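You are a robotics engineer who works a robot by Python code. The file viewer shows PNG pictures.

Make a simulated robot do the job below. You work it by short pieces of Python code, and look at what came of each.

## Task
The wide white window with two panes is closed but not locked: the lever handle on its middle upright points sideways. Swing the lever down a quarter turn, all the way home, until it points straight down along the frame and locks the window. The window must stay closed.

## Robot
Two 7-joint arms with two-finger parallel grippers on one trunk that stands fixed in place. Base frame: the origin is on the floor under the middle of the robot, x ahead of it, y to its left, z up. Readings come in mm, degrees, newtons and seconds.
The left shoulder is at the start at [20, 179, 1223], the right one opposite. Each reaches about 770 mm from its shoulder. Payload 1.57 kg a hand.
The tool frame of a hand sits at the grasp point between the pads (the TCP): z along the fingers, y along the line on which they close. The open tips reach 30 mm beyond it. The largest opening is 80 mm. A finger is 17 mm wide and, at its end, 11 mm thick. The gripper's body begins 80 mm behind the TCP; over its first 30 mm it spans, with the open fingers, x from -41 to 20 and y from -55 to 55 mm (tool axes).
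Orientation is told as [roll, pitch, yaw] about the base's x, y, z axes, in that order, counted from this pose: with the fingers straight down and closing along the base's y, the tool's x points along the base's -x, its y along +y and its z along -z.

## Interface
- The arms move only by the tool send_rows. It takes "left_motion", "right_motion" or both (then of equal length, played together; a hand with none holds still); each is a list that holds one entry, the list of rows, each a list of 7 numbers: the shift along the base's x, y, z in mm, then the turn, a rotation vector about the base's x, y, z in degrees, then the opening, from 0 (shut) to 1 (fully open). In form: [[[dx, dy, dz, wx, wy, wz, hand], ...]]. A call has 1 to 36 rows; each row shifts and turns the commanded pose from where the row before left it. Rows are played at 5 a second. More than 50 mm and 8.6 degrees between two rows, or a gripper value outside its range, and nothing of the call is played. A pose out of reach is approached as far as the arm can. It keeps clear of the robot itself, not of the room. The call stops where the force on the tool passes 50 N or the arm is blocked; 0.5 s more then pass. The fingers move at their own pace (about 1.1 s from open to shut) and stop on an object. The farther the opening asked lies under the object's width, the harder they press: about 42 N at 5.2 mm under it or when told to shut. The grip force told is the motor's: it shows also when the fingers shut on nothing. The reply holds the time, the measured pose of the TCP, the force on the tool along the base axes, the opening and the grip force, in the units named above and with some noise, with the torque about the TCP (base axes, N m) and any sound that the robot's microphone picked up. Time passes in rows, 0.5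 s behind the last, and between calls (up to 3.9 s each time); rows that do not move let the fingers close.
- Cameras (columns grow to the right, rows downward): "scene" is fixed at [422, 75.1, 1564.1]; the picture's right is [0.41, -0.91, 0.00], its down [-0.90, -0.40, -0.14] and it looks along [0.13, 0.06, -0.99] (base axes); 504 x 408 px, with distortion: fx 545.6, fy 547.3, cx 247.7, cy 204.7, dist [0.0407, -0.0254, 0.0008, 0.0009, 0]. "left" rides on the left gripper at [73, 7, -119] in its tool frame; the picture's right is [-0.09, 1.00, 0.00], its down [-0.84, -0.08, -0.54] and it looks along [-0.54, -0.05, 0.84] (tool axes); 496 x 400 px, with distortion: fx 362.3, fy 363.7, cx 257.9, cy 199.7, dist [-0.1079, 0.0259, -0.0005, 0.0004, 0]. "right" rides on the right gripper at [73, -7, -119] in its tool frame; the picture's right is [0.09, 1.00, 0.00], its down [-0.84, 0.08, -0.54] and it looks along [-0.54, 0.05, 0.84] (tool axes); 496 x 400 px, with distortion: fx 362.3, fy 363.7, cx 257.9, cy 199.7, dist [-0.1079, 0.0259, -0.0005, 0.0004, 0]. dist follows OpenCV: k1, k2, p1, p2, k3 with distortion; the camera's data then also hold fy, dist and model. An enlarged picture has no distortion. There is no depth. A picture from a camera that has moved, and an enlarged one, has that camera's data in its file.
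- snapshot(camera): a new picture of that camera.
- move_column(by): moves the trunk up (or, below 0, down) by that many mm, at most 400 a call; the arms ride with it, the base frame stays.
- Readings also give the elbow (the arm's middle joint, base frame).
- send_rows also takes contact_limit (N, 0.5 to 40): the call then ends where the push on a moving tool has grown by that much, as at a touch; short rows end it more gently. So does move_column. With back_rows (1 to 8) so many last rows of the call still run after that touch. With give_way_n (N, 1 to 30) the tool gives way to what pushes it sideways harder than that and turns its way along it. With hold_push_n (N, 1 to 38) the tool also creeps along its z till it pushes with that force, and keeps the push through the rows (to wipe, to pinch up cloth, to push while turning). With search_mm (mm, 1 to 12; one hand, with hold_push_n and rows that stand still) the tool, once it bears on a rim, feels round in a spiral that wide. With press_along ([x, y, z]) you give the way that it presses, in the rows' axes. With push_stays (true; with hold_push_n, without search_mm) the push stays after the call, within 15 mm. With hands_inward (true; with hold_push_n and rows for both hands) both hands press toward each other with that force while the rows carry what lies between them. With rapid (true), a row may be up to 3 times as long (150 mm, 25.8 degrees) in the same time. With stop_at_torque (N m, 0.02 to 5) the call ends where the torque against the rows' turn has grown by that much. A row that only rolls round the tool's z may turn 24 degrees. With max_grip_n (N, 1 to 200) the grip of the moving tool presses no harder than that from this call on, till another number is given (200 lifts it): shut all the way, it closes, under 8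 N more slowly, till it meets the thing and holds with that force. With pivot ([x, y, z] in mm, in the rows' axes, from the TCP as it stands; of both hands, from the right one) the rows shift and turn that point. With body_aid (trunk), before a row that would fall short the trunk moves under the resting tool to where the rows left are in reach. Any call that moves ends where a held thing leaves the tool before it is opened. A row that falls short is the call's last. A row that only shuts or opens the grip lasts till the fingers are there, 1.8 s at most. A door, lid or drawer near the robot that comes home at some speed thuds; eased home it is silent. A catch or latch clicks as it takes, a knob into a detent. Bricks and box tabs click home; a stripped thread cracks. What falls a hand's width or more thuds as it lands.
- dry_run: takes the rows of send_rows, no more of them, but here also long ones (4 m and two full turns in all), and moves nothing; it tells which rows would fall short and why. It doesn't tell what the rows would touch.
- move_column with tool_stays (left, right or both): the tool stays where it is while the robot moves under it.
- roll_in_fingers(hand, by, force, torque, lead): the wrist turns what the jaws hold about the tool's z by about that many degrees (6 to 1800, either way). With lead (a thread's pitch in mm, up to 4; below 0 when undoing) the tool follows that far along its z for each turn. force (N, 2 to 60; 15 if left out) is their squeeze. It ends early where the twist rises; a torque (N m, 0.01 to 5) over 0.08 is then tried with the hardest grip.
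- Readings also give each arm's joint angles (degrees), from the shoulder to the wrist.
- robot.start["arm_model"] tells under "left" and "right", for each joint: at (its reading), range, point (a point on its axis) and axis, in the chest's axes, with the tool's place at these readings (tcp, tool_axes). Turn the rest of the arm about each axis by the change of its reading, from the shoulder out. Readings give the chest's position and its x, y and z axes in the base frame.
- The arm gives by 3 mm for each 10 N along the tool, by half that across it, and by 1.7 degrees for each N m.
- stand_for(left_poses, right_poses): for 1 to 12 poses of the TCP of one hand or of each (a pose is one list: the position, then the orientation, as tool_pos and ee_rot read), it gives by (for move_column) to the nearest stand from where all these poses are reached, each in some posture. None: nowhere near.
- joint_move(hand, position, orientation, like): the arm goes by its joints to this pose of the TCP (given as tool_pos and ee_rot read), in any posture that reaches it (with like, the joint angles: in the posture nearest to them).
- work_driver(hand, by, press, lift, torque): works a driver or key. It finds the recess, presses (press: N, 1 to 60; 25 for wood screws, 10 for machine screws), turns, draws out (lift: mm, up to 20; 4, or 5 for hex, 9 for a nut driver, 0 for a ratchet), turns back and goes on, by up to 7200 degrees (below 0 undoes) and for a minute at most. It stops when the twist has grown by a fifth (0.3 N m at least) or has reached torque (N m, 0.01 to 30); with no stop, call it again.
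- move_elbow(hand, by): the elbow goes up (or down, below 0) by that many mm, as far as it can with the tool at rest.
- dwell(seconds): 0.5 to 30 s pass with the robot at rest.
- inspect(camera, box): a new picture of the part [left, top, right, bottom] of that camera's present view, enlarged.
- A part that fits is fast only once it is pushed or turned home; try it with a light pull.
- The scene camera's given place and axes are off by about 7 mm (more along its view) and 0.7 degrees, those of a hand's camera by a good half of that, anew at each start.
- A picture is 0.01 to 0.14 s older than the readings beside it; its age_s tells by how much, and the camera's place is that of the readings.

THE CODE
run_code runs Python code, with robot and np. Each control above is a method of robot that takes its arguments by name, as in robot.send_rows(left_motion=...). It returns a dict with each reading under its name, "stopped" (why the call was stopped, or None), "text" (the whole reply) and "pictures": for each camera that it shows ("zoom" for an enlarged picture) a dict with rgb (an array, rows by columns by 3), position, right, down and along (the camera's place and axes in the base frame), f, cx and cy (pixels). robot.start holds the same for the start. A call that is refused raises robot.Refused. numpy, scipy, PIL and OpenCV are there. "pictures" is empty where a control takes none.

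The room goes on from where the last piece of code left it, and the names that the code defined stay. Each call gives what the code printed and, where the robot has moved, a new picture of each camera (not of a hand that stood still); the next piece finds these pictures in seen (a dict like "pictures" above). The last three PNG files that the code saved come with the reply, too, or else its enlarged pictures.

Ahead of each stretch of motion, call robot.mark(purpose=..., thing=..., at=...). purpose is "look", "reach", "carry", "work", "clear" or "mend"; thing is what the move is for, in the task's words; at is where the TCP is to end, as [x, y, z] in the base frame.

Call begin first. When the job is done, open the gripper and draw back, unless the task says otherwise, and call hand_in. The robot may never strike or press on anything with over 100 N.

Request:
begin()

```text
The code runs in /workdir/runs/start0.
clock: 0.0
left_tool_pos: [478.9, 279.2, 997.7]
left_ee_rot: [0.0, 0.0, 0.0]
left_contact_force: [0.1, 0.4, 0.2]
left_wrist_torque: [-0.02, 0.04, 0.04]
left_width: 79.9
left_finger_force: 0.0
left_joint angles: [64.9, 43.9, -50.8, 78.1, 67.4, -105.9, 24.8]
left_elbow: [229.8, 366.9, 1141.8]
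right_tool_pos: [454.3, -85.6, 992.3]
right_ee_rot: [0.0, 0.0, -0.1]
right_contact_force: [0.4, -0.1, 0.3]
right_wrist_torque: [-0.01, -0.04, 0.02]
right_width: 79.9
right_finger_force: 0.0
right_joint angles: [83.0, 29.4, -83.8, 87.3, -96.3, 92.4, -122.5]
right_elbow: [287.4, -298.2, 1195.2]
trunk travel left (down, up): [-276.0, 294.0]
chest position: [0.6, -0.6, 1223.1]
chest axes: [[1.0, -0.0002, 0.0], [0.0002, 1.0, 0.0], [0.0, 0.0, 1.0]]
at 0 s; pictures: scene, right, left
```

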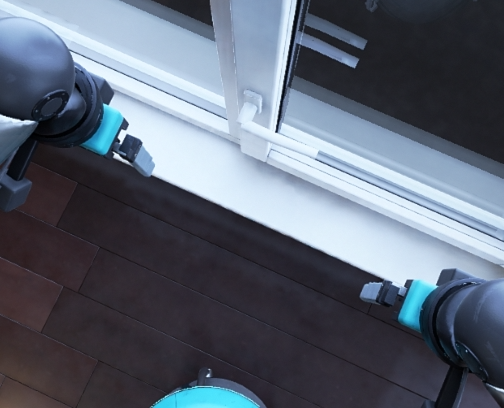

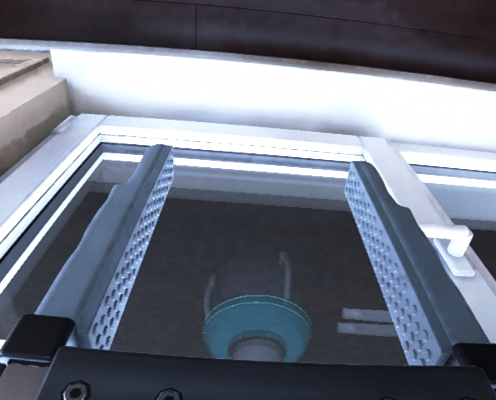

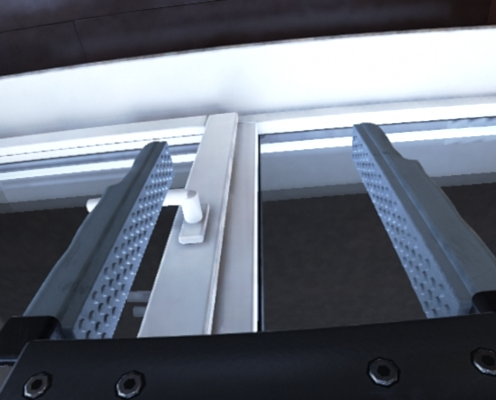

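```python
import json
st=robot.start
print(st.keys())
for k,p in st['pictures'].items():
    print(k,{a:(b if a!='rgb' else b.shape) for a,b in p.items()})
print(st['arm_model'])
z1=robot.inspect(camera='scene',box=[220,70,340,170])['pictures']['zoom']
z2=robot.inspect(camera='left',box=[75,150,235,270])['pictures']['zoom']
z3=robot.inspect(camera='right',box=[396,200,496,290])['pictures']['zoom']
for p in (z1,z2,z3): print({a:(b if a!='rgb' else b.shape) for a,b in p.items()})
```

```text
dict_keys(['stopped', 'text', 'clock', 'left_tool_pos', 'left_ee_rot', 'left_contact_force', 'left_wrist_torque', 'left_width', 'left_finger_force', 'left_joint angles', 'left_elbow', 'right_tool_pos', 'right_ee_rot', 'right_contact_force', 'right_wrist_torque', 'right_width', 'right_finger_force', 'right_joint angles', 'right_elbow', 'trunk travel left (down, up)', 'chest position', 'chest axes', 'pictures', 'arm_model'])
scene {'position': array([ 422. ,   75.1, 1564.1]), 'right': array([ 0.4077, -0.9131,  0.    ]), 'down': array([-0.9038, -0.4035, -0.1424]), 'along': array([ 0.13  ,  0.058 , -0.9898]), 'f': 545.6, 'cx': 247.7, 'cy': 204.7, 'fy': 547.3, 'dist': array([ 0.0407, -0.0254,  0.0008,  0.0009,  0.    ]), 'model': 'radial', 'age_s': 0.097, 'rgb': (408, 504, 3)}
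right {'position': array([ 381.2,  -91.7, 1110.7]), 'right': array([-8.91e-02,  9.96e-01, -1.00e-04]), 'down': array([0.8369, 0.0749, 0.5422]), 'along': array([ 0.54  ,  0.0483, -0.8403]), 'f': 362.3, 'cx': 257.9, 'cy': 199.7, 'fy': 363.7, 'dist': array([-0.1079,  0.0259, -0.0005,  0.0004,  0.    ]), 'model': 'radial', 'age_s': 0.11, 'rgb': (400, 496, 3)}
left {'position': array([ 406.4,  284.3, 1115.9]), 'right': array([9.170e-02, 9.958e-01, 9.000e-04]), 'down': array([ 0.8372, -0.0775,  0.5413]), 'along': array([ 0.5391, -0.0488, -0.8408]), 'f': 362.3, 'cx': 257.9, 'cy': 199.7, 'fy': 363.7, 'dist': array([-0.1079,  0.0259, -0.0005,  0.0004,  0.    ]), 'model': 'radial', 'age_s': 0.092, 'rgb': (400, 496, 3)}
{'left': {'at': [64.92, 43.95, -50.81, 78.13, 67.41, -105.92, 24.79], 'range': [[-66.0, 170.0], [-23.0, 147.0], [-147.0, 147.0], [2.0, 144.0], [-164.0, 164.0], [-115.0, 115.0], [-172.0, 172.0]], 'point': [[20.0, 113.2, 0.0], [20.0, 179.2, 0.0], [77.0, 239.8, -26.7], [231.3, 365.5, -79.1], [320.0, 353.3, -66.0], [479.6, 279.6, -15.9], [479.6, 279.6, -70.9]], 'axis': [[0.0, -1.0, 0.0], [0.4239, 0.0, 0.9057], [-0.6521, -0.694, 0.3052], [0.0687, -0.455, -0.8878], [-0.873, 0.4033, -0.2742], [-0.4194, -0.9078, 0.0001], [0.0001, 0.0001, 1.0]], 'slides': [False, False, False, False, False, False, False], 'tcp': [479.6, 279.6, -225.9], 'tool_axes': [[-1.0, 0.0002, 0.0001], [0.0002, 1.0, -0.0001], [-0.0001, -0.0001, -1.0]]}, 'right': {'at': [82.95, 29.39, -83.8, 87.29, -96.26, 92.38, -122.47], 'range': [[-66.0, 170.0], [-23.0, 147.0], [-147.0, 147.0], [2.0, 144.0], [-164.0, 164.0], [-115.0, 115.0], [-172.0, 172.0]], 'point': [[20.0, -113.2, 0.0], [20.0, -179.2, 0.0], [95.5, -222.1, -9.3], [285.9, -297.6, -29.8], [355.9, -240.2, -29.3], [454.2, -86.3, -21.6], [454.2, -86.3, -76.6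]], 'axis': [[0.0, -1.0, 0.0], [-0.1227, 0.0, -0.9924], [0.8647, -0.4907, -0.1069], [0.0694, -0.0941, 0.9931], [0.5377, 0.8421, 0.0422], [-0.8428, 0.5382, 0.0], [0.0003, 0.0005, -1.0]], 'slides': [False, False, False, False, False, False, False], 'tcp': [454.3, -86.2, -231.6], 'tool_axes': [[-1.0, 0.0017, -0.0003], [0.0017, 1.0, 0.0005], [0.0003, 0.0005, -1.0]]}}
{'position': array([ 422. ,   75.1, 1564.1]), 'right': array([ 0.4077, -0.9131,  0.    ]), 'down': array([-0.9038, -0.4035, -0.1424]), 'along': array([ 0.13  ,  0.058 , -0.9898]), 'f': 2237.8, 'cx': 119.7, 'cy': 549.8, 'age_s': 0.097, 'rgb': (408, 504, 3)}
{'position': array([ 406.4,  284.3, 1115.9]), 'right': array([9.170e-02, 9.958e-01, 9.000e-04]), 'down': array([ 0.8372, -0.0775,  0.5413]), 'along': array([ 0.5391, -0.0488, -0.8408]), 'f': 1082.2, 'cx': 564.3, 'cy': 165.0, 'age_s': 0.092, 'rgb': (394, 496, 3)}
{'position': array([ 381.2,  -91.7, 1110.7]), 'right': array([-8.91e-02,  9.96e-01, -1.00e-04]), 'down': array([0.8369, 0.0749, 0.5422]), 'along': array([ 0.54  ,  0.0483, -0.8403]), 'f': 1511.8, 'cx': -568.0, 'cy': -1.6, 'age_s': 0.11, 'rgb': (394, 496, 3)}
at 0 s; pictures: 002_zoom.png, 003_zoom.png, 004_zoom.png
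```

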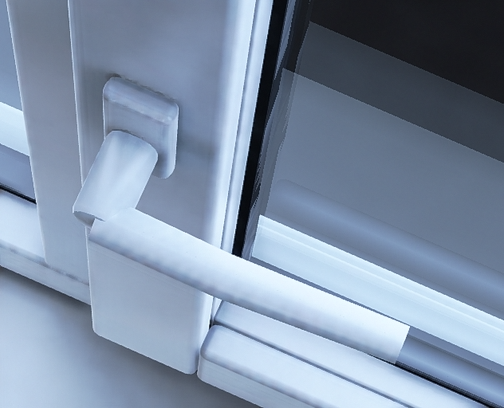

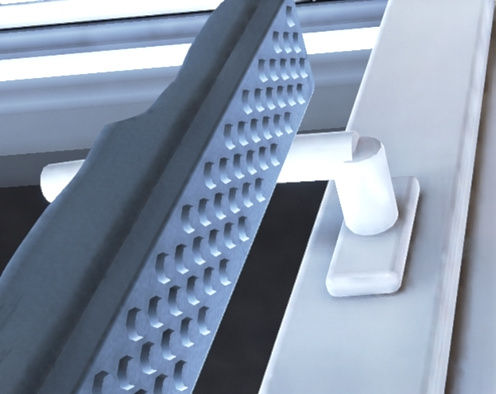

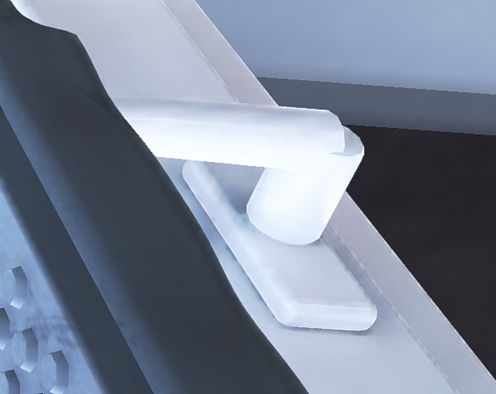

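```python
import cv2
from PIL import Image, ImageDraw
np.set_printoptions(precision=2,suppress=True)
def ray(p,u,v):
    if 'dist' in p:
        K=np.array([[p['f'],0,p['cx']],[0,p['fy'],p['cy']],[0,0,1]])
        x,y=cv2.undistortPoints(np.array([[[u,v]]],float),K,np.array(p['dist']))[0,0]
    else: x,y=(u-p['cx'])/p['f'],(v-p['cy'])/p['f']
    d=x*p['right']+y*p['down']+p['along']
    return np.array(p['position'],float),d/np.linalg.norm(d)
def tri(rs):
    A=np.zeros((3,3));b=np.zeros(3)
    for o,d in rs:
        M=np.eye(3)-np.outer(d,d);A+=M;b+=M@o
    X=np.linalg.solve(A,b)
    return X,[round(float(np.linalg.norm(np.cross(X-o,d))),1) for o,d in rs]
def proj(p,X):
    X=np.atleast_2d(X)-p['position']
    c=np.stack([X@p['right'],X@p['down'],X@p['along']],1)
    if 'dist' in p:
        K=np.array([[p['f'],0,p['cx']],[0,p['fy'],p['cy']],[0,0,1]])
        return cv2.projectPoints(c,np.zeros(3),np.zeros(3),K,np.array(p['dist']))[0][:,0]
    return c[:,:2]/c[:,2:]*p['f']+[p['cx'],p['cy']]
print('neck base',tri([ray(z1,133,150),ray(z2,371,216),ray(z3,286,214)]))
print('neck front',tri([ray(z1,99,214),ray(z2,357,155),ray(z3,325,143)]))
print('tip',tri([ray(z1,402,343),ray(z2,46,183)]))
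print('plate top L',tri([ray(z1,105,82),ray(z2,402,284),ray(z3,376,314)]))
print('plate top R',tri([ray(z1,177,109),ray(z2,328,284),ray(z3,277,307)]))
S=st['pictures']
print('stile bottom L',tri([ray(z1,94,334),ray(S['left'],237,112),ray(S['right'],386,139)]))
print('stile bottom R',tri([ray(z1,194,374),ray(S['left'],209,115),ray(S['right'],361,136)]))
for k in S: Image.fromarray(S[k]['rgb']).resize((S[k]['rgb'].shape[1]*2,S[k]['rgb'].shape[0]*2),Image.LANCZOS).save(k+'_big.png')
```

```text
neck base (array([657.44, 183.49, 764.45]), [9.5, 7.2, 5.8])
neck front (array([629.23, 184.01, 765.08]), [9.6, 8.3, 5.2])
tip (array([636.46,  55.35, 750.78]), [6.8, 6.8])
plate top L (array([667.17, 198.48, 795.81]), [9.0, 6.2, 5.8])
plate top R (array([667.85, 170.36, 794.21]), [9.6, 7.8, 5.9])
stile bottom L (array([671.32, 214.25, 370.2 ]), [13.1, 11.0, 6.0])
stile bottom R (array([670.98, 154.92, 372.81]), [14.2, 10.6, 6.8])
at 0 s; pictures: scene_big.png, right_big.png, left_big.png
```

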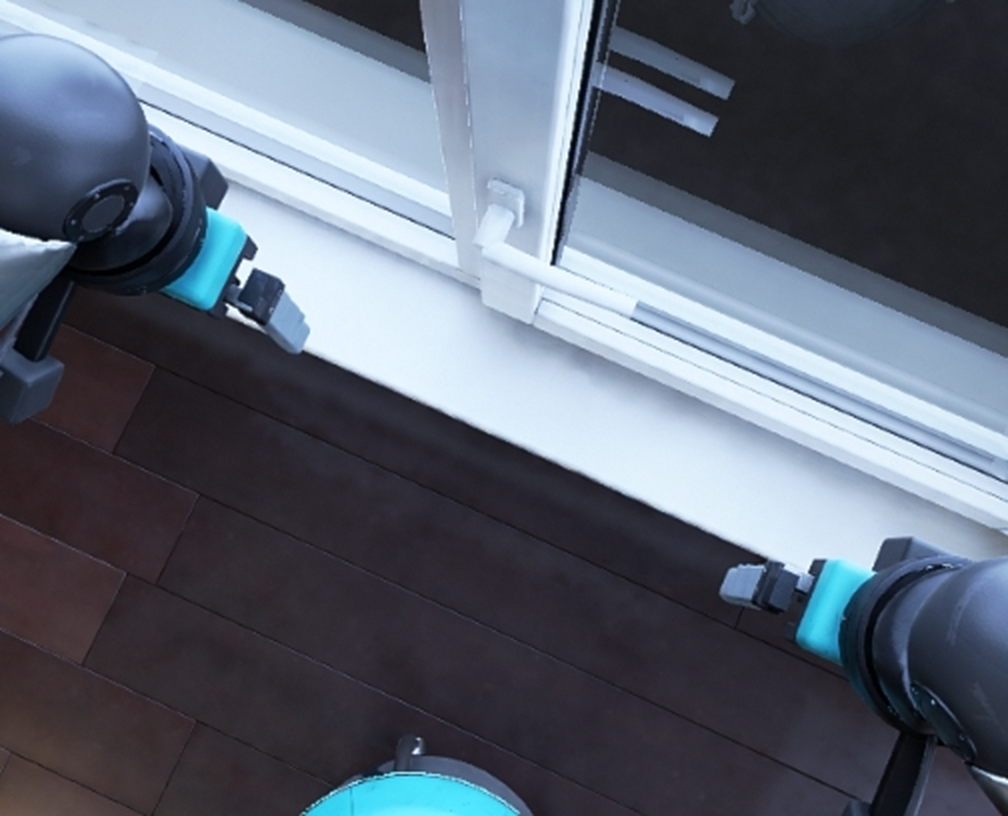

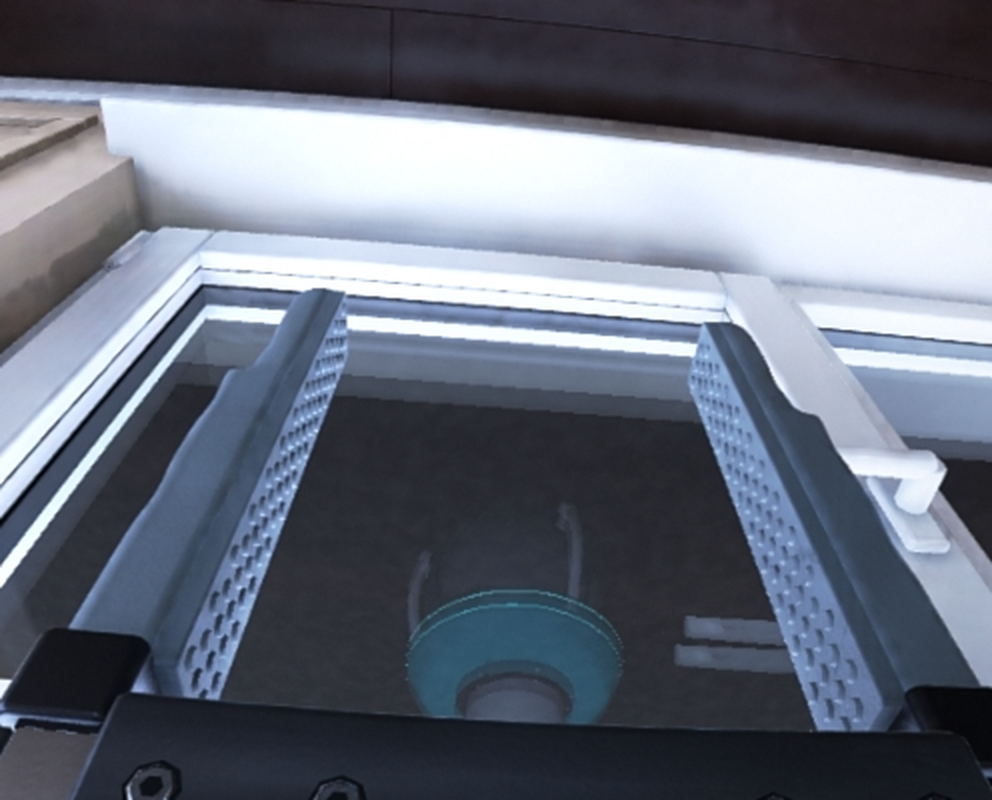

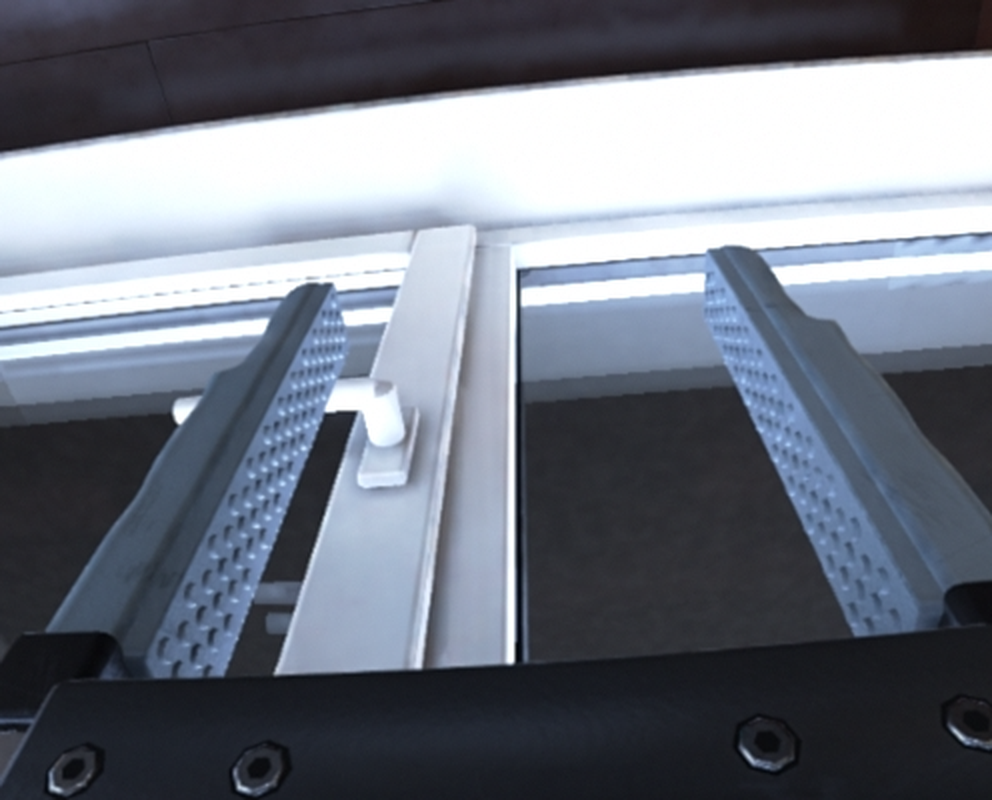

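```python
print('neck base',tri([ray(z2,371,216),ray(z3,286,214)]))
print('neck front',tri([ray(z2,357,155),ray(z3,325,143)]))
print('plate top L',tri([ray(z2,402,284),ray(z3,376,314)]))
print('plate top R',tri([ray(z2,328,284),ray(z3,277,307)]))
print('stile bottom L',tri([ray(S['left'],237,112),ray(S['right'],386,139)]))
print('stile bottom R',tri([ray(S['left'],209,115),ray(S['right'],361,136)]))
def onz(r,z): o,d=r; return o+d*(z-o[2])/d[2]
def onx(r,x): o,d=r; return o+d*(x-o[0])/d[0]
for k,pts in dict(scene=[(155,177),(260,226),(380,279)],left=[(1,77),(250,44),(494,27)],right=[(55,49),(250,59),(494,91)]).items():
    P=np.array([onz(ray(S[k],*q),340) for q in pts]);print(k,P, np.degrees(np.arctan((P[-1,0]-P[0,0])/(P[-1,1]-P[0,1]))))
print(onz(ray(z1,402,343),765),onz(ray(z1,103,220),765),onz(ray(z2,46,183),765),onz(ray(z2,357,155),765))
from scipy.spatial.transform import Rotation as Rot
R0=np.diag([-1.,1,-1])
def R_of(rpy): return Rot.from_euler('xyz',rpy,degrees=True).as_matrix()@R0
def rpy_of(R): return Rot.from_matrix(R@R0.T).as_euler('xyz',degrees=True)
help(robot.dry_run); help(robot.stand_for)
```

```text
neck base (array([649.74, 185.46, 768.86]), [3.4, 3.4])
neck front (array([621.69, 185.49, 769.41]), [4.2, 4.2])
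plate top L (array([659.4 , 200.09, 799.89]), [2.6, 2.6])
plate top R (array([658.88, 171.75, 798.86]), [3.6, 3.6])
stile bottom L (array([662.87, 217.  , 378.62]), [5.5, 5.5])
stile bottom R (array([660.78, 158.01, 383.66]), [4.4, 4.4])
scene [[ 554.68  365.92  340.  ]
 [ 549.93  101.81  340.  ]
 [ 550.93 -188.28  340.  ]] 0.38821707388720167
left [[ 532.52 -296.02  340.  ]
 [ 530.09  257.5   340.  ]
 [ 530.45  760.42  340.  ]] -0.1125341710246475
right [[ 544.08 -501.22  340.  ]
 [ 537.13  -94.09  340.  ]
 [ 545.1   448.97  340.  ]] 0.06187062901227195
[638.79  58.82 765.  ] [636.58 177.61 765.  ] [621.06  62.09 765.  ] [619.52 185.23 765.  ]
Help on function call in module __main__:

call(**given)

Help on function call in module __main__:

call(**given)
at 0 s; pictures: none, as the robot has not moved
```

```python
piv=np.array([622.,185,768])
def Rx(a): return Rot.from_rotvec([np.radians(a),0,0]).as_matrix()
RA=np.array([[0,-1,0],[0,0,-1],[1,0,0.]]).T  # tool x=-Y
RB=np.array([[0,1,0],[0,0,1],[1,0,0.]]).T    # tool x=+Y
for nm,Rg in (('A',RA),('B',RB)):
    poses=[list(piv+[-90,-80,0])+list(rpy_of(Rg))]
    for a in (0,30,60,88,95):
        poses.append(list(piv+Rx(a)@[-6,-80,0])+list(rpy_of(Rx(a)@Rg)))
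    poses=[[float(v) for v in p] for p in poses]
    print(nm,np.array(poses))
    print(' L',robot.stand_for(left_poses=poses)['text'])
    print(' R',robot.stand_for(right_poses=poses)['text'])
from scipy.optimize import least_squares
AM=st['arm_model']
def fk(h,q):
    m=AM[h];R=np.eye(3);t=np.zeros(3);pts=[]
    for i in range(7):
        p=np.array(m['point'][i]);a=np.array(m['axis'][i]);a=a/np.linalg.norm(a)
        pts.append(R@p+t)
        Ri=Rot.from_rotvec(a*np.radians(q[i]-m['at'][i])).as_matrix()
        t=R@(p-Ri@p)+t;R=R@Ri
    return R@np.array(m['tcp'])+t,R@np.array(m['tool_axes']).T,np.array(pts)
def ik(h,P,R,q0,chest):
    rg=np.array(AM[h]['range'])
    def f(q):
        p,r,_=fk(h,q)
        return np.r_[p+chest-P,Rot.from_matrix(r@R.T).as_rotvec()*300,(q-q0)*0.02]
    s=least_squares(f,np.clip(q0,rg[:,0]+.1,rg[:,1]-.1),bounds=(rg[:,0],rg[:,1]))
    return s.x,np.linalg.norm(s.fun[:6])
from scipy.spatial.transform import Slerp
for dz in (-200,-250):
  chest=np.array([0.6,-0.6,1223.1+dz])
  for nm,Rg in (('A',RA),('B',RB)):
    q=np.array(st['left_joint angles']);P0=np.array(st['left_tool_pos'])+[0,0,dz];P1=piv+[-90,-80,0]
    sl=Slerp([0,1],Rot.from_matrix([R0,Rg]))
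    print(dz,nm)
    for s in np.linspace(0,1,21)[1:]:
        q,e=ik('left',P0+(P1-P0)*s,sl(s).as_matrix(),q,chest)
        if round(s*20)%5==0: print('  ',round(s,2),q,round(e,1),fk('left',q)[2][3]+chest)
    for a in range(0,91,10):
        q,e=ik('left',piv+Rx(a)@[-6,-80,0],Rx(a)@Rg,q,chest)
        if a%30==0: print('  a',a,q,round(e,1),fk('left',q)[2][3]+chest)
```

```text
A [[532.   105.   768.   -90.     0.    90.  ]
 [616.   105.   768.   -90.     0.    90.  ]
 [616.   115.72 728.   -90.   -30.    90.  ]
 [616.   145.   698.72 -90.   -60.    90.  ]
 [616.   182.21 688.05 -90.   -88.    90.  ]
 [616.   191.97 688.3   90.   -85.   -90.  ]]
 L by: -200.0
 R by: None
B [[532.   105.   768.    90.     0.   -90.  ]
 [616.   105.   768.    90.     0.   -90.  ]
 [616.   115.72 728.    90.    30.   -90.  ]
 [616.   145.   698.72  90.    60.   -90.  ]
 [616.   182.21 688.05  90.    88.   -90.  ]
 [616.   191.97 688.3  -90.    85.    90.  ]]
 L by: -200.0
 R by: None
-200 A
   0.25 [ 49.07  50.91 -39.1   95.75  68.83 -83.54  47.67] 0.0 [184.22 393.35 910.31]
   0.5 [ 29.38  50.85 -30.2  109.83  51.53 -57.84  73.79] 0.0 [137.57 395.44 865.27]
   0.75 [ 10.28  29.38 -19.22 113.41  13.11 -42.31  95.08] 0.0 [ 93.01 313.37 773.69]
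   1.0 [  1.01 -11.2   -4.18 100.59 -20.87 -12.37  99.3 ] 0.0 [ 53.82 120.03 738.36]
  a 0 [ 18.14 -12.36   1.12  79.12 -21.98  -7.38  99.71] 0.0 [136.1  116.82 761.47]
  a 30 [ 18.52 -12.23   4.99  70.77 -37.8    1.44  84.62] 0.0 [137.9  119.31 761.69]
  a 60 [ 19.93 -11.55  12.19  64.06 -50.68   9.81  65.3 ] 0.0 [144.24 126.15 763.16]
  a 90 [ 21.02  -8.46  16.87  61.27 -60.31  14.69  45.51] 0.0 [149.61 143.88 762.79]
-200 B
   0.25 [ 62.45  44.34 -60.04 100.    47.62 -99.3   26.22] 0.0 [227.06 364.55 931.41]
   0.5 [ 60.69  42.37 -73.66 111.22  20.37 -93.68  24.89] 0.0 [228.12 354.74 915.77]
   0.75 [ 58.91  39.74 -88.77 111.15 -10.15 -85.65  22.46] 0.0 [228.23 342.96 898.65]
   1.0 [  58.51   36.57 -101.67  100.6   -39.5   -74.97   23.94] 0.0 [231.21 329.77 887.43]
  a 0 [ 62.29  28.36 -99.38  79.13 -36.94 -61.32  29.56] 0.0 [257.14 292.26 893.71]
  a 30 [  62.88   24.98 -108.62   70.79  -38.55  -62.33   10.62] 0.0 [261.59 277.16 889.59]
  a 60 [  63.53   23.87 -117.43   64.09  -39.37  -62.47   -8.6 ] 0.0 [262.34 273.38 888.23]
  a 90 [  65.71   25.27 -125.93   61.31  -39.23  -62.59  -29.52] 0.0 [262.79 282.06 895.62]
-250 A
   0.25 [ 50.5   50.94 -38.71  96.07  69.54 -85.24  48.11] 0.0 [186.89 393.55 864.69]
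   0.5 [ 32.31  51.62 -29.57 111.44  53.5  -61.28  74.85] 0.0 [143.93 398.21 824.19]
   0.75 [ 14.55  32.6  -20.29 117.87  15.03 -48.71  98.52] 0.0 [109.27 327.22 737.18]
   1.0 [  3.88  -5.2  -10.46 108.95 -26.11 -25.17 109.44] 0.0 [ 67.95 147.08 686.09]
  a 0 [ 19.7   -6.76  -6.82  87.89 -26.72 -19.64 111.3 ] 0.0 [144.38 140.97 710.67]
  a 30 [ 18.68  -2.9   -8.9   81.62 -42.   -14.06 101.26] 0.0 [140.19 159.49 706.75]
  a 60 [ 18.28   1.66  -9.08  76.76 -57.37  -9.63  91.44] 0.0 [138.48 182.59 705.34]
  a 90 [ 18.66   9.55 -12.16  74.79 -68.43  -9.14  81.1 ] 0.0 [139.01 221.06 708.93]
-250 B
   0.25 [  63.81   44.33  -59.51  100.32   48.65 -100.81   25.95] 0.0 [229.19 364.64 886.55]
   0.5 [ 63.4   42.71 -72.34 112.84  23.3  -96.22  23.57] 0.0 [232.2  356.26 876.79]
   0.75 [ 62.85  41.05 -86.92 115.56  -5.44 -88.46  19.22] 0.0 [233.3  348.47 865.77]
   1.0 [ 63.31  39.78 -99.46 108.96 -33.59 -76.09  17.69] 0.0 [234.49 343.4  860.39]
  a 0 [ 66.84  32.12 -97.2   87.91 -30.64 -62.37  22.2 ] 0.0 [259.76 309.57 866.98]
  a 30 [  68.42   29.74 -107.29   81.64  -33.05  -63.58    3.35] 0.0 [265.16 299.51 867.35]
  a 60 [  70.36   29.38 -117.06   76.79  -34.55  -63.94  -15.74] 0.0 [266.98 299.41 871.54]
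  a 90 [  73.92   30.87 -126.65   74.81  -35.07  -64.01  -36.15] 0.0 [267.38 308.42 884.43]
at 0 s; pictures: scene
```

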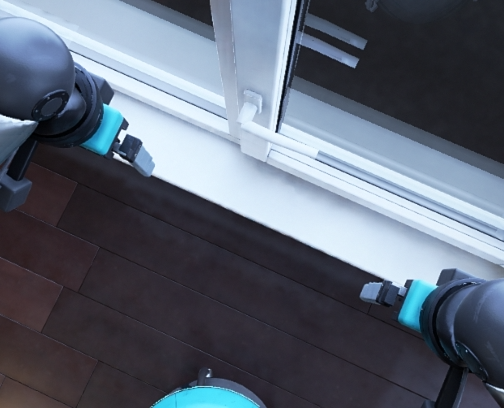

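```python
robot.mark(purpose='reach',thing='lever handle of the window',at=[616,105,768])
r=robot.move_column(by=-230)
print(r['text'])
def path_rows(P0,Ra,P1,Rb,n,g0,g1=None,ease=True):
    g1=g0 if g1 is None else g1
    s=np.linspace(0,1,n+1)
    if ease: s=0.5*s+0.5*(3*s**2-2*s**3)
    w=np.degrees(Rot.from_matrix(Rb@Ra.T).as_rotvec());d=np.array(P1)-np.array(P0)
    return [[float(v) for v in np.r_[d*(s[i+1]-s[i]),w*(s[i+1]-s[i]),g0+(g1-g0)*s[i+1]]] for i in range(n)]
rows=path_rows(r['left_tool_pos'],R_of(r['left_ee_rot']),[548,105,768],RB,19,1.0,0.7)
print(robot.dry_run(left_motion=[rows])['text'])
```

```text
clock: 3.4
left_tool_pos: [480.1, 280.3, 768.7]
left_ee_rot: [0.0, 0.0, 0.0]
left_contact_force: [1.0, 1.1, -0.3]
left_wrist_torque: [0.0, 0.03, 0.0]
left_width: 79.9
left_finger_force: 0.1
left_joint angles: [65.2, 44.1, -51.1, 78.2, 67.7, -105.9, 24.9]
left_elbow: [232.0, 364.9, 912.9]
right_tool_pos: [454.4, -86.0, 762.4]
right_ee_rot: [0.0, 0.0, -0.1]
right_contact_force: [0.9, -0.7, -0.4]
right_wrist_torque: [0.01, 0.01, 0.04]
right_width: 79.9
right_finger_force: 0.1
right_joint angles: [83.2, 29.4, -83.8, 87.4, -96.1, 92.5, -122.4]
right_elbow: [285.5, -301.6, 965.8]
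trunk travel left (down, up): [-46.0, 524.0]
chest position: [0.2, 0.1, 992.0]
chest axes: [[1.0, 0.0, 0.0], [0.0, 1.0, 0.0], [0.0, 0.0, 1.0]]
every row is in reach
at 3 s; pictures: scene, right, left
```

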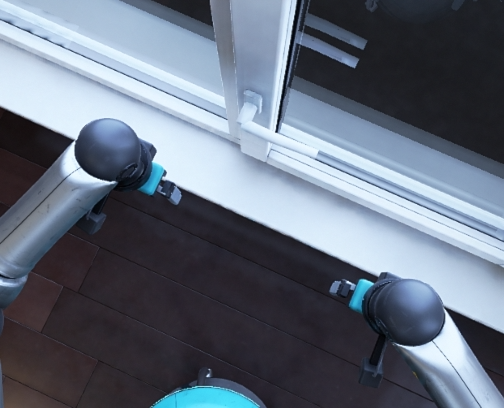

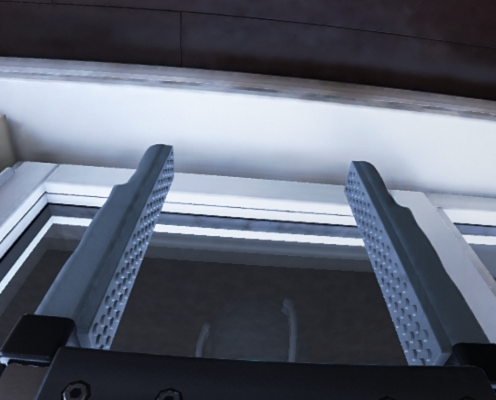

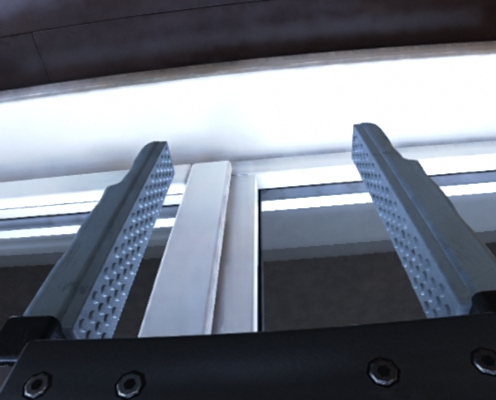

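```python
S1=dict(seen)
r=robot.send_rows(left_motion=[rows])
print(r['text'])
```

```text
clock: 7.7
left_tool_pos: [546.6, 104.8, 768.4]
left_ee_rot: [89.8, 0.0, -90.1]
left_contact_force: [-0.2, -0.2, 0.7]
left_wrist_torque: [0.01, 0.03, 0.0]
left_width: 57.2
left_finger_force: 0.0
left_joint angles: [61.3, 37.2, -98.8, 102.1, -35.5, -72.8, 20.1]
left_elbow: [234.2, 334.3, 869.7]
right_tool_pos: [454.3, -86.4, 761.8]
right_ee_rot: [0.0, 0.0, -0.1]
right_contact_force: [-0.6, 0.6, 0.7]
right_wrist_torque: [0.01, -0.01, 0.01]
right_width: 79.9
right_finger_force: 0.0
right_joint angles: [83.0, 29.4, -83.9, 87.3, -96.2, 92.3, -122.4]
right_elbow: [286.7, -295.3, 964.2]
left joints allow a turn about the tool's z of: [220.0, -240.0]
trunk travel left (down, up): [-46.0, 524.0]
chest position: [-0.6, -0.6, 994.4]
chest axes: [[1.0, 0.0, 0.0], [0.0, 1.0, 0.0], [0.0, 0.0, 1.0]]
at 8 s; pictures: scene, left
```

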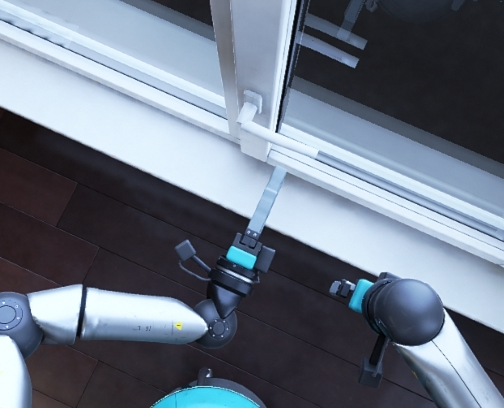

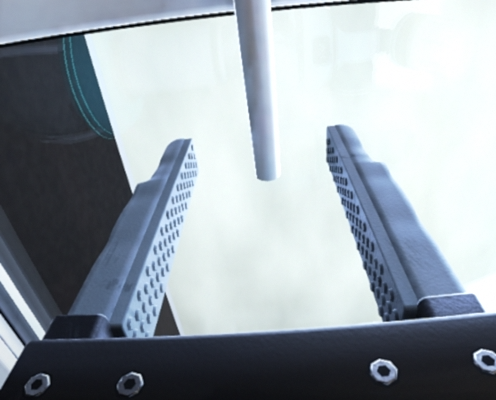

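```python
S2=dict(seen); r2=r
z4=robot.inspect(camera='scene',box=[215,85,345,195])['pictures']['zoom']
z5=robot.inspect(camera='left',box=[140,0,388,200])['pictures']['zoom']
Rt=R_of(r['left_ee_rot']);Pt=np.array(r['left_tool_pos'])
tips=np.array([Pt+Rt@[sx*8.5,sy*28.6,30] for sy in(1,-1) for sx in (1,-1)])
print(tips);print(proj(z4,tips));print(proj(z5,tips))
print(tri([ray(S2['left'],268.5,178),ray(z2,46,183)]))
print(tri([ray(S2['left'],268.5,178),ray(z1,402,343)]))
for x in (615,622,630,638):
    print(x,[onx(ray(S2['left'],*q),x) for q in [(257,177),(280,177),(235,2),(271,2)]])
```

```text
[[576.71 113.25 796.9 ]
 [576.68  96.25 796.9 ]
 [576.51 113.25 739.7 ]
 [576.49  96.25 739.7 ]]
[[205.23 324.62]
 [245.75 342.42]
 [200.06 352.91]
 [237.84 369.54]]
[[358.   273.4 ]
 [357.92 338.51]
 [112.7  295.17]
 [125.82 358.01]]
(array([617.85,  68.73, 771.54]), [2.5, 2.5])
(array([637.68,  59.53, 770.43]), [0.7, 0.7])
615 [array([615.  ,  74.4 , 764.35]), array([615.  ,  73.14, 777.79]), array([615.  , 167.54, 763.07]), array([615.  , 165.94, 779.65])]
622 [array([622.  ,  70.51, 763.94]), array([622. ,  69.2, 777.9]), array([622.  , 167.16, 762.62]), array([622.  , 165.49, 779.83])]
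630 [array([630.  ,  66.06, 763.48]), array([630.  ,  64.7 , 778.01]), array([630.  , 166.72, 762.1 ]), array([630.  , 164.98, 780.02])]
638 [array([638.  ,  61.61, 763.02]), array([638.  ,  60.2 , 778.13]), array([638.  , 166.28, 761.58]), array([638.  , 164.47, 780.22])]
at 8 s; pictures: 015_zoom.png, 016_zoom.png
```

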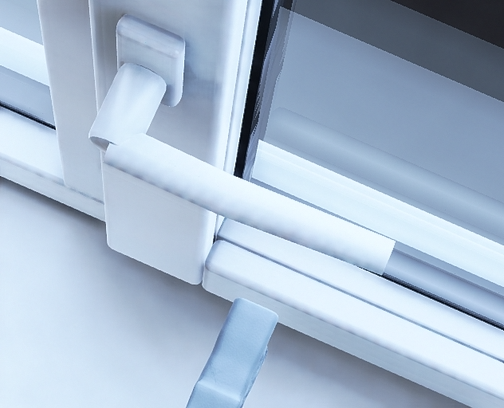

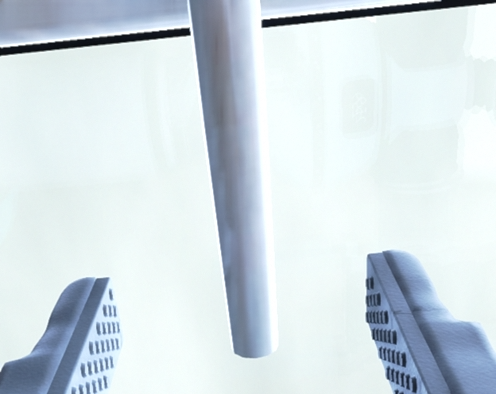

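```python
obs={ # name: [(pic,cam,u,v,sigma)]
'nb':[(z1,'s',133,150,4),(z2,'l',371,216,4),(z3,'r',286,214,5)],
'nf':[(z1,'s',99,214,5),(z2,'l',357,155,5),(z3,'r',325,143,6)],
'tip':[(z1,'s',402,343,2),(z2,'l',46,183,3),(z5,'l',255,350,3)],
'pL':[(z1,'s',105,82,3),(z2,'l',402,284,3),(z3,'r',376,314,3)],
'pR':[(z1,'s',177,109,3),(z2,'l',328,284,3),(z3,'r',277,307,3)],
'sL':[(z1,'s',94,334,3),(S['left'],'l',237,112.5,1),(S['right'],'r',386,139,1.5),(S1['left'],'l',230,160,1),(S1['right'],'r',424,193,1.5)],
'sR':[(z1,'s',194,374,3),(S['left'],'l',209,115,1),(S['right'],'r',361,136,1.5),(S1['left'],'l',192,164,1)],
}
names=list(obs)
X0=np.array([tri([ray(p,u,v) for p,c,u,v,s in obs[n]])[0] for n in names])
def corr(p,d):
    Rc=np.stack([p['right'],p['down'],p['along']],1);q=dict(p)
    q['position']=p['position']+Rc@d[:3];Rn=Rc@Rot.from_rotvec(np.radians(d[3:])).as_matrix()
    q['right'],q['down'],q['along']=Rn.T;return q
def res(x,usef=True):
    D=dict(s=x[:6],l=x[6:12],r=x[12:18]);gap,tz,tx=x[18:21];X=x[21:].reshape(-1,3);o=[]
    o+=list(D['s']/[5,5,8,.6,.6,.6])+list(D['l']/[3,3,4,.35,.35,.35])+list(D['r']/[3,3,4,.35,.35,.35])+[gap/1.5,tz/1.5,tx/1]
    for n,Xi in zip(names,X):
        for p,c,u,v,s in obs[n]: o+=list((proj(corr(p,D[c]),Xi)[0]-[u,v])/s)
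    T=np.array([Pt+Rt@[sx*8.5+tx,sy*(28.6+gap),30+tz] for sy in(1,-1) for sx in (1,-1)])
    if usef:o+=list(((proj(corr(z5,D['l']),T)-[(367,254),(366,322),(110,277),(122,343)])/3).ravel())
    o+=list(((proj(corr(z4,D['s']),T[:2]+[0,0,8])-[(236,297),(279,315)])/3).ravel())
    N=dict(zip(names,X))
    o+=[(N['nb'][1]-N['nf'][1])/1,(N['nb'][2]-N['nf'][2])/1,(N['tip'][2]-N['nf'][2])/2,(N['pL'][2]-N['pR'][2])/1,(N['sL'][2]-N['sR'][2])/1]
    return np.array(o)
for uf in (False,True):
    sol=least_squares(res,np.r_[np.zeros(21),X0.ravel()],args=(uf,))
    print(sol.cost,sol.x[:21]);C=np.sqrt(np.diag(np.linalg.inv(sol.jac.T@sol.jac)))
    for n,Xi,c in zip(names,sol.x[21:].reshape(-1,3),C[21:].reshape(-1,3)):print(n,Xi,c)
Ds,Dl,Dr=sol.x[:6],sol.x[6:12],sol.x[12:18]
print([onx(ray(corr(z5,Dl),*q),623) for q in [(232,350),(279,345),(189,3),(262,3)]])
```

```text
6.992603087726134 [-3.63  5.06 -0.31 -0.32 -0.6   0.09 -0.32  2.72  1.99 -0.14  0.11 -0.13
 -0.29 -0.69 -1.73  0.24 -0.09 -0.11 -0.08 -0.36 -0.2 ]
nb [650.5  185.54 768.72] [1.96 1.39 2.11]
nf [622.93 185.73 768.95] [1.95 1.42 2.  ]
tip [623.01  65.86 770.25] [1.45 1.31 1.49]
pL [660.62 200.59 798.55] [1.95 1.35 2.18]
pR [660.88 172.46 798.13] [1.89 1.33 2.17]
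sL [665.08 217.02 370.51] [2.9  1.87 4.87]
sR [665.71 157.15 370.67] [2.89 1.94 4.91]
7.665898226333602 [-3.9   4.57  0.44 -0.34 -0.57  0.18 -0.83  3.47  3.68 -0.07  0.1  -0.08
 -0.46 -0.67 -1.51  0.24 -0.11 -0.11  0.65 -0.25 -0.03]
nb [650.81 185.24 768.4 ] [1.89 1.27 1.98]
nf [623.27 185.44 768.6 ] [1.88 1.31 1.84]
tip [623.2   65.58 769.7 ] [1.36 1.21 0.98]
pL [660.86 200.23 798.33] [1.89 1.19 2.09]
pR [661.12 172.14 797.89] [1.83 1.19 2.08]
sL [665.35 216.56 370.32] [2.84 1.78 4.74]
sR [665.91 156.76 370.47] [2.83 1.88 4.78]
[array([623.  ,  65.75, 762.39]), array([623.  ,  66.19, 777.54]), array([623.  , 163.36, 761.19]), array([623.  , 161.7 , 778.97])]
at 8 s; pictures: none, as the robot has not moved
```

```python
piv=np.array([623,185.7,769.7]);G=np.array([619,100.7,769.7])
robot.mark(purpose='reach',thing='lever handle of the window',at=G.tolist())
rows=path_rows([548,105,768],RB,G,RB,6,0.7,0.55)
rows+=[[0,0,0,0,0,0,0.0]]
r=robot.send_rows(left_motion=[rows],max_grip_n=30)
print(r['text'])
```

```text
clock: 11.2
left_tool_pos: [618.2, 100.4, 768.8]
left_ee_rot: [89.8, 0.1, -90.0]
left_contact_force: [-0.3, 1.0, -0.2]
left_wrist_torque: [0.0, -0.03, -0.03]
left_width: 16.4
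left_finger_force: 24.6
left_joint angles: [64.3, 29.6, -96.9, 83.4, -33.2, -61.6, 24.0]
left_elbow: [260.3, 297.5, 876.1]
right_tool_pos: [454.5, -86.3, 761.7]
right_ee_rot: [0.0, 0.0, -0.1]
right_contact_force: [0.2, 0.3, -0.1]
right_wrist_torque: [-0.03, 0.01, 0.02]
right_width: 79.9
right_finger_force: 0.1
right_joint angles: [82.9, 29.4, -84.0, 87.3, -96.3, 92.2, -122.4]
right_elbow: [286.7, -295.3, 964.2]
left joints allow a turn about the tool's z of: [230.0, -240.0]
trunk travel left (down, up): [-46.0, 524.0]
chest position: [-0.4, -0.6, 994.7]
chest axes: [[1.0, 0.0, -0.0003], [0.0, 1.0, 0.0], [0.0003, 0.0, 1.0]]
at 11 s; pictures: scene, left
```

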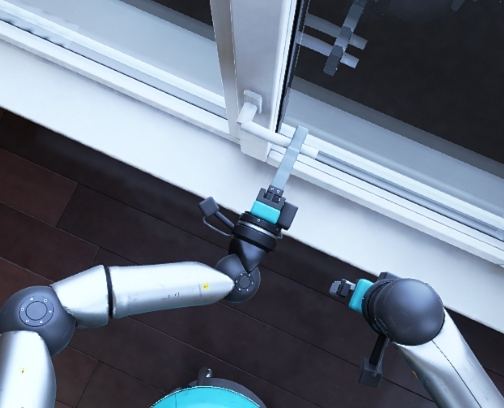

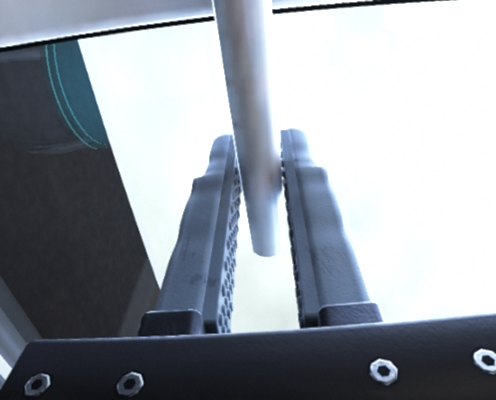

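```python
robot.mark(purpose='work',thing='lever handle of the window',at=(piv+Rx(90)@(G-piv)).tolist())
pv=(piv-G).tolist()
steps=[2,4]+[5]*14+[4,2]
rows=[[0,0,0,float(a),0,0,0.0] for a in steps]
r=robot.send_rows(left_motion=[rows],pivot=pv,contact_limit=35)
print(sum(steps));print(r['text'])
def ang(r): return np.degrees(Rot.from_matrix(R_of(r['left_ee_rot'])@RB.T).as_rotvec())
print(ang(r))
```

```text
82
clock: 16.6
left_tool_pos: [617.9, 152.0, 692.5]
left_ee_rot: [93.4, 80.2, -88.5]
left_contact_force: [0.8, -25.5, 7.0]
left_wrist_torque: [-0.67, -0.06, 0.07]
left_width: 21.0
left_finger_force: 26.7
left_joint angles: [68.6, 26.4, -121.9, 68.6, -38.3, -62.5, -26.9]
left_elbow: [268.0, 283.7, 879.4]
right_tool_pos: [453.4, -87.5, 761.0]
right_ee_rot: [0.1, 0.0, -0.1]
right_contact_force: [-0.1, -0.5, -0.2]
right_wrist_torque: [-0.02, 0.0, 0.01]
right_width: 79.9
right_finger_force: 0.1
right_joint angles: [83.0, 29.4, -83.9, 87.3, -96.2, 92.3, -122.4]
right_elbow: [286.9, -296.8, 961.1]
left joints allow a turn about the tool's z of: [150.0, -220.0]
trunk travel left (down, up): [-46.0, 524.0]
chest position: [-0.1, -3.4, 992.5]
chest axes: [[1.0, 0.0, 0.0005], [0.0, 1.0, 0.0019], [-0.0005, -0.0019, 1.0]]
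[80.2  -1.78 -1.13]
at 17 s; pictures: scene, left
```

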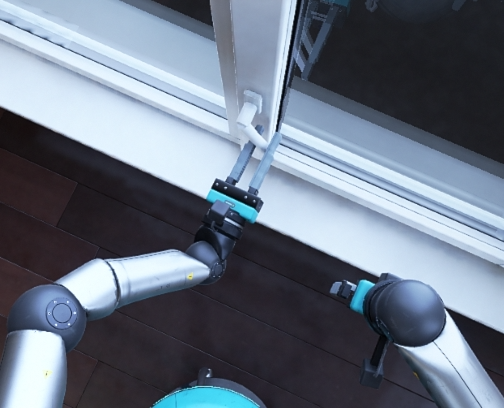

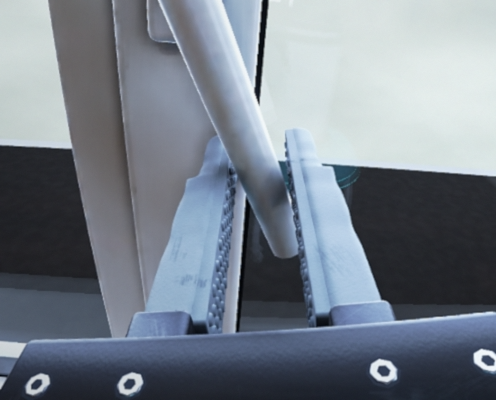

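```python
print(r['stopped'], [k for k in r])
S3=dict(seen);r3=r
z6=robot.inspect(camera='scene',box=[220,70,340,170])['pictures']['zoom']
Image.fromarray(np.hstack([z1['rgb'],z6['rgb']])).save('cmp.png')
Image.fromarray(S3['left']['rgb']).resize((992,800),Image.LANCZOS).save('l.png')
p,R_,_=fk('left',np.array(r['left_joint angles']));print(p+r['chest position'],rpy_of(R_))
d=np.array(r['left_tool_pos'])-piv;print(np.hypot(d[1],d[2]),np.degrees(np.arctan2(-d[2],-d[1])))
c=corr(S3['left'],Dl)
a,b=onx(ray(c,189,2),623),onx(ray(c,286,252),623);print(a,b,np.degrees(np.arctan2(-(b-a)[2],-(b-a)[1])))
print(robot.dry_run(left_motion=[[[0,0,0,0,0,0,0]]]))
```

```text
None ['stopped', 'text', 'clock', 'left_tool_pos', 'left_ee_rot', 'left_contact_force', 'left_wrist_torque', 'left_width', 'left_finger_force', 'left_joint angles', 'left_elbow', 'right_tool_pos', 'right_ee_rot', 'right_contact_force', 'right_wrist_torque', 'right_width', 'right_finger_force', 'right_joint angles', 'right_elbow', "left joints allow a turn about the tool's z of", 'trunk travel left (down, up)', 'chest position', 'chest axes', 'pictures']
[619.02 150.02 689.84] [ 93.23  80.07 -88.59]
84.23496898557039 66.41735935055183
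[623.   178.98 750.61] [623.   137.2  653.36] 66.7478585203236
{'stopped': None, 'text': 'every row is in reach', 'every row is in reach': '', 'pictures': {}}
at 17 s; pictures: scene, cmp.png, l.png
```

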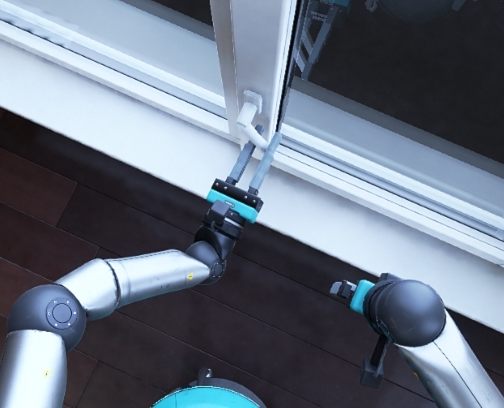

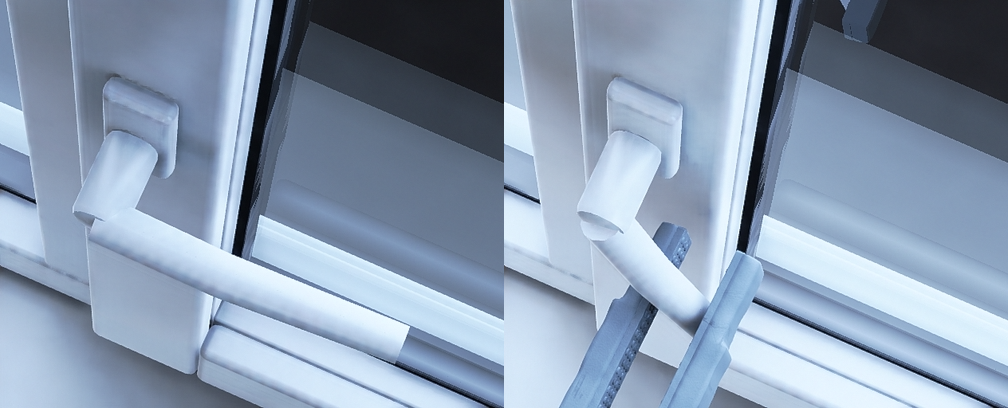

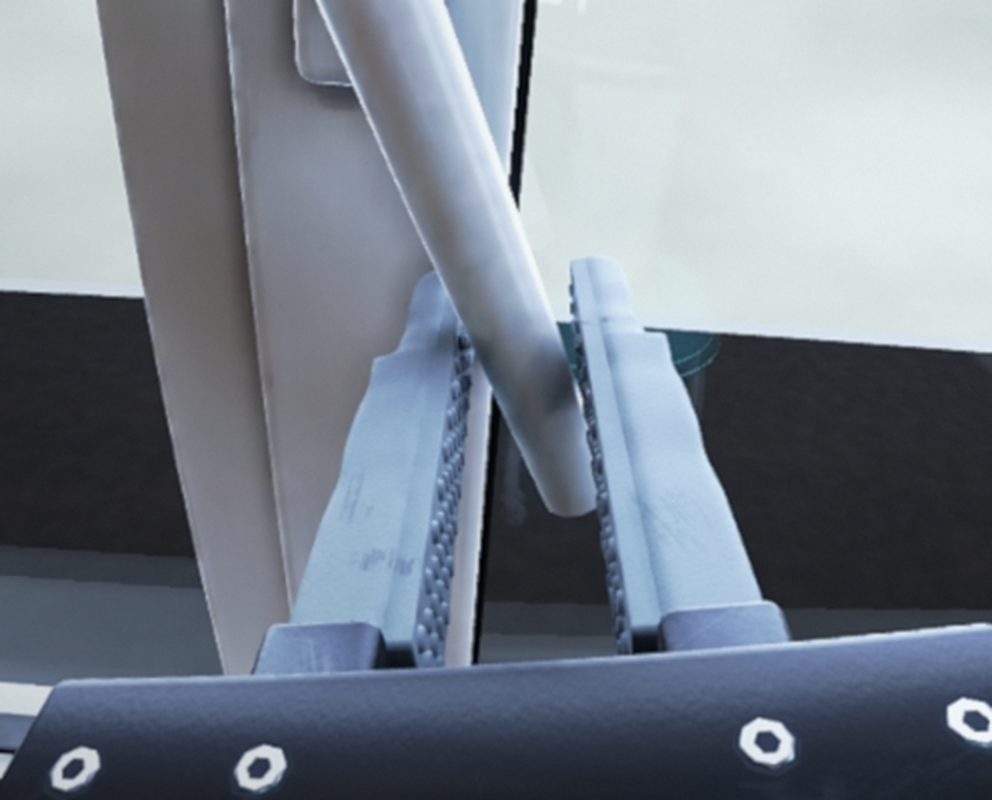

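```python
dz=[-1,-.8,-.6,-.3,0,.3,.5,.6]
rows=[[0,3.5,z,1.0,0,0,0.0] for z in dz]
r=robot.send_rows(left_motion=[rows],contact_limit=17)
print(r['stopped']);print(r['text'])
def state(r):
    d=np.array(r['left_tool_pos'])-piv;F=np.array(r['left_contact_force'])
    print('radius',np.hypot(d[1],d[2]),'angle',np.degrees(np.arctan2(-d[2],-d[1])),'hand',ang(r),'torque',np.cross(d/1000,F)[0]+r['left_wrist_torque'][0])
state(r)
```

```text
None
clock: 18.5
left_tool_pos: [617.1, 176.6, 683.1]
left_ee_rot: [76.0, 89.0, -106.5]
left_contact_force: [1.6, -29.6, -0.4]
left_wrist_torque: [-0.36, -0.09, -0.06]
left_width: 18.1
left_finger_force: 23.1
left_joint angles: [68.2, 29.5, -122.1, 68.3, -41.5, -60.0, -32.7]
left_elbow: [260.7, 302.3, 877.7]
right_tool_pos: [453.9, -87.5, 760.7]
right_ee_rot: [0.1, 0.0, -0.1]
right_contact_force: [-1.1, 0.4, 0.4]
right_wrist_torque: [0.04, 0.02, -0.01]
right_width: 79.9
right_finger_force: 0.1
right_joint angles: [83.1, 29.4, -83.9, 87.3, -96.1, 92.4, -122.4]
right_elbow: [287.2, -295.4, 961.8]
left joints allow a turn about the tool's z of: [150.0, -230.0]
trunk travel left (down, up): [-46.0, 524.0]
chest position: [-0.3, -2.1, 992.8]
chest axes: [[1.0, 0.0, -0.0003], [0.0, 1.0, 0.0019], [0.0003, -0.0019, 1.0]]
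radius 87.07680517795772 angle 84.0013262940489 hand [89.02 -1.75 -2.17] torque -2.9197200000000008
at 19 s; pictures: scene, left
```

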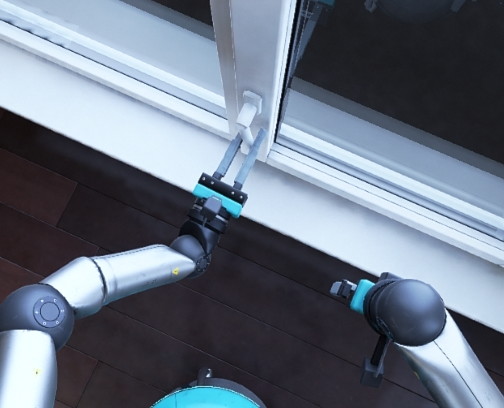

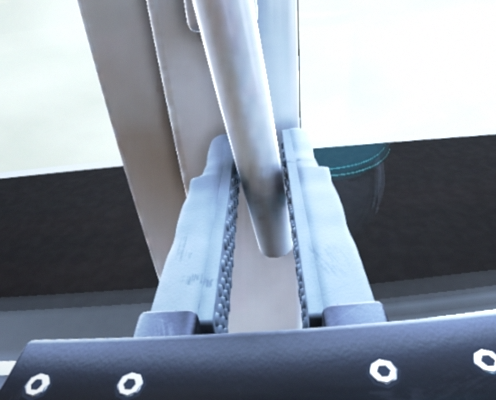

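```python
rows=[[0,2.25,0.1,0.1,0,0,0.0] for _ in range(8)]
r=robot.send_rows(left_motion=[rows],contact_limit=11)
print(r['stopped']);print(r['text']);state(r)
```

```text
stopped in row 8 (left hand): the force on the tool changed by as much as was asked; the commanded pose now lies on the row's line, as far along as the tool got
clock: 20.9
left_tool_pos: [618.1, 185.7, 682.6]
left_ee_rot: [-18.9, 89.5, 157.9]
left_contact_force: [-0.7, -2.6, -0.4]
left_wrist_torque: [-0.05, -0.01, 0.08]
left_width: 16.5
left_finger_force: 23.7
left_joint angles: [68.1, 30.6, -122.1, 68.0, -43.1, -58.8, -32.6]
left_elbow: [259.3, 308.9, 877.2]
right_tool_pos: [453.2, -85.5, 761.1]
right_ee_rot: [0.0, 0.0, -0.1]
right_contact_force: [0.6, 1.0, -0.1]
right_wrist_torque: [0.01, -0.03, -0.02]
right_width: 79.9
right_finger_force: 0.1
right_joint angles: [83.1, 29.4, -83.9, 87.3, -96.1, 92.4, -122.4]
right_elbow: [287.2, -295.4, 961.8]
left joints allow a turn about the tool's z of: [150.0, -220.0]
trunk travel left (down, up): [-45.0, 525.0]
chest position: [-0.7, 0.3, 992.6]
chest axes: [[1.0, 0.0001, -0.0001], [-0.0001, 1.0, 0.0002], [0.0001, -0.0002, 1.0]]
heard: thud
stopped in row 8 (left hand): the force on the tool changed by as much as was asked; the commanded pose now lies on the row's line, as far along as the tool got
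radius 87.10000000000002 angle 90.0 hand [90.15 -2.15 -2.88] torque -0.2764600000000001
at 21 s; pictures: scene, left
```

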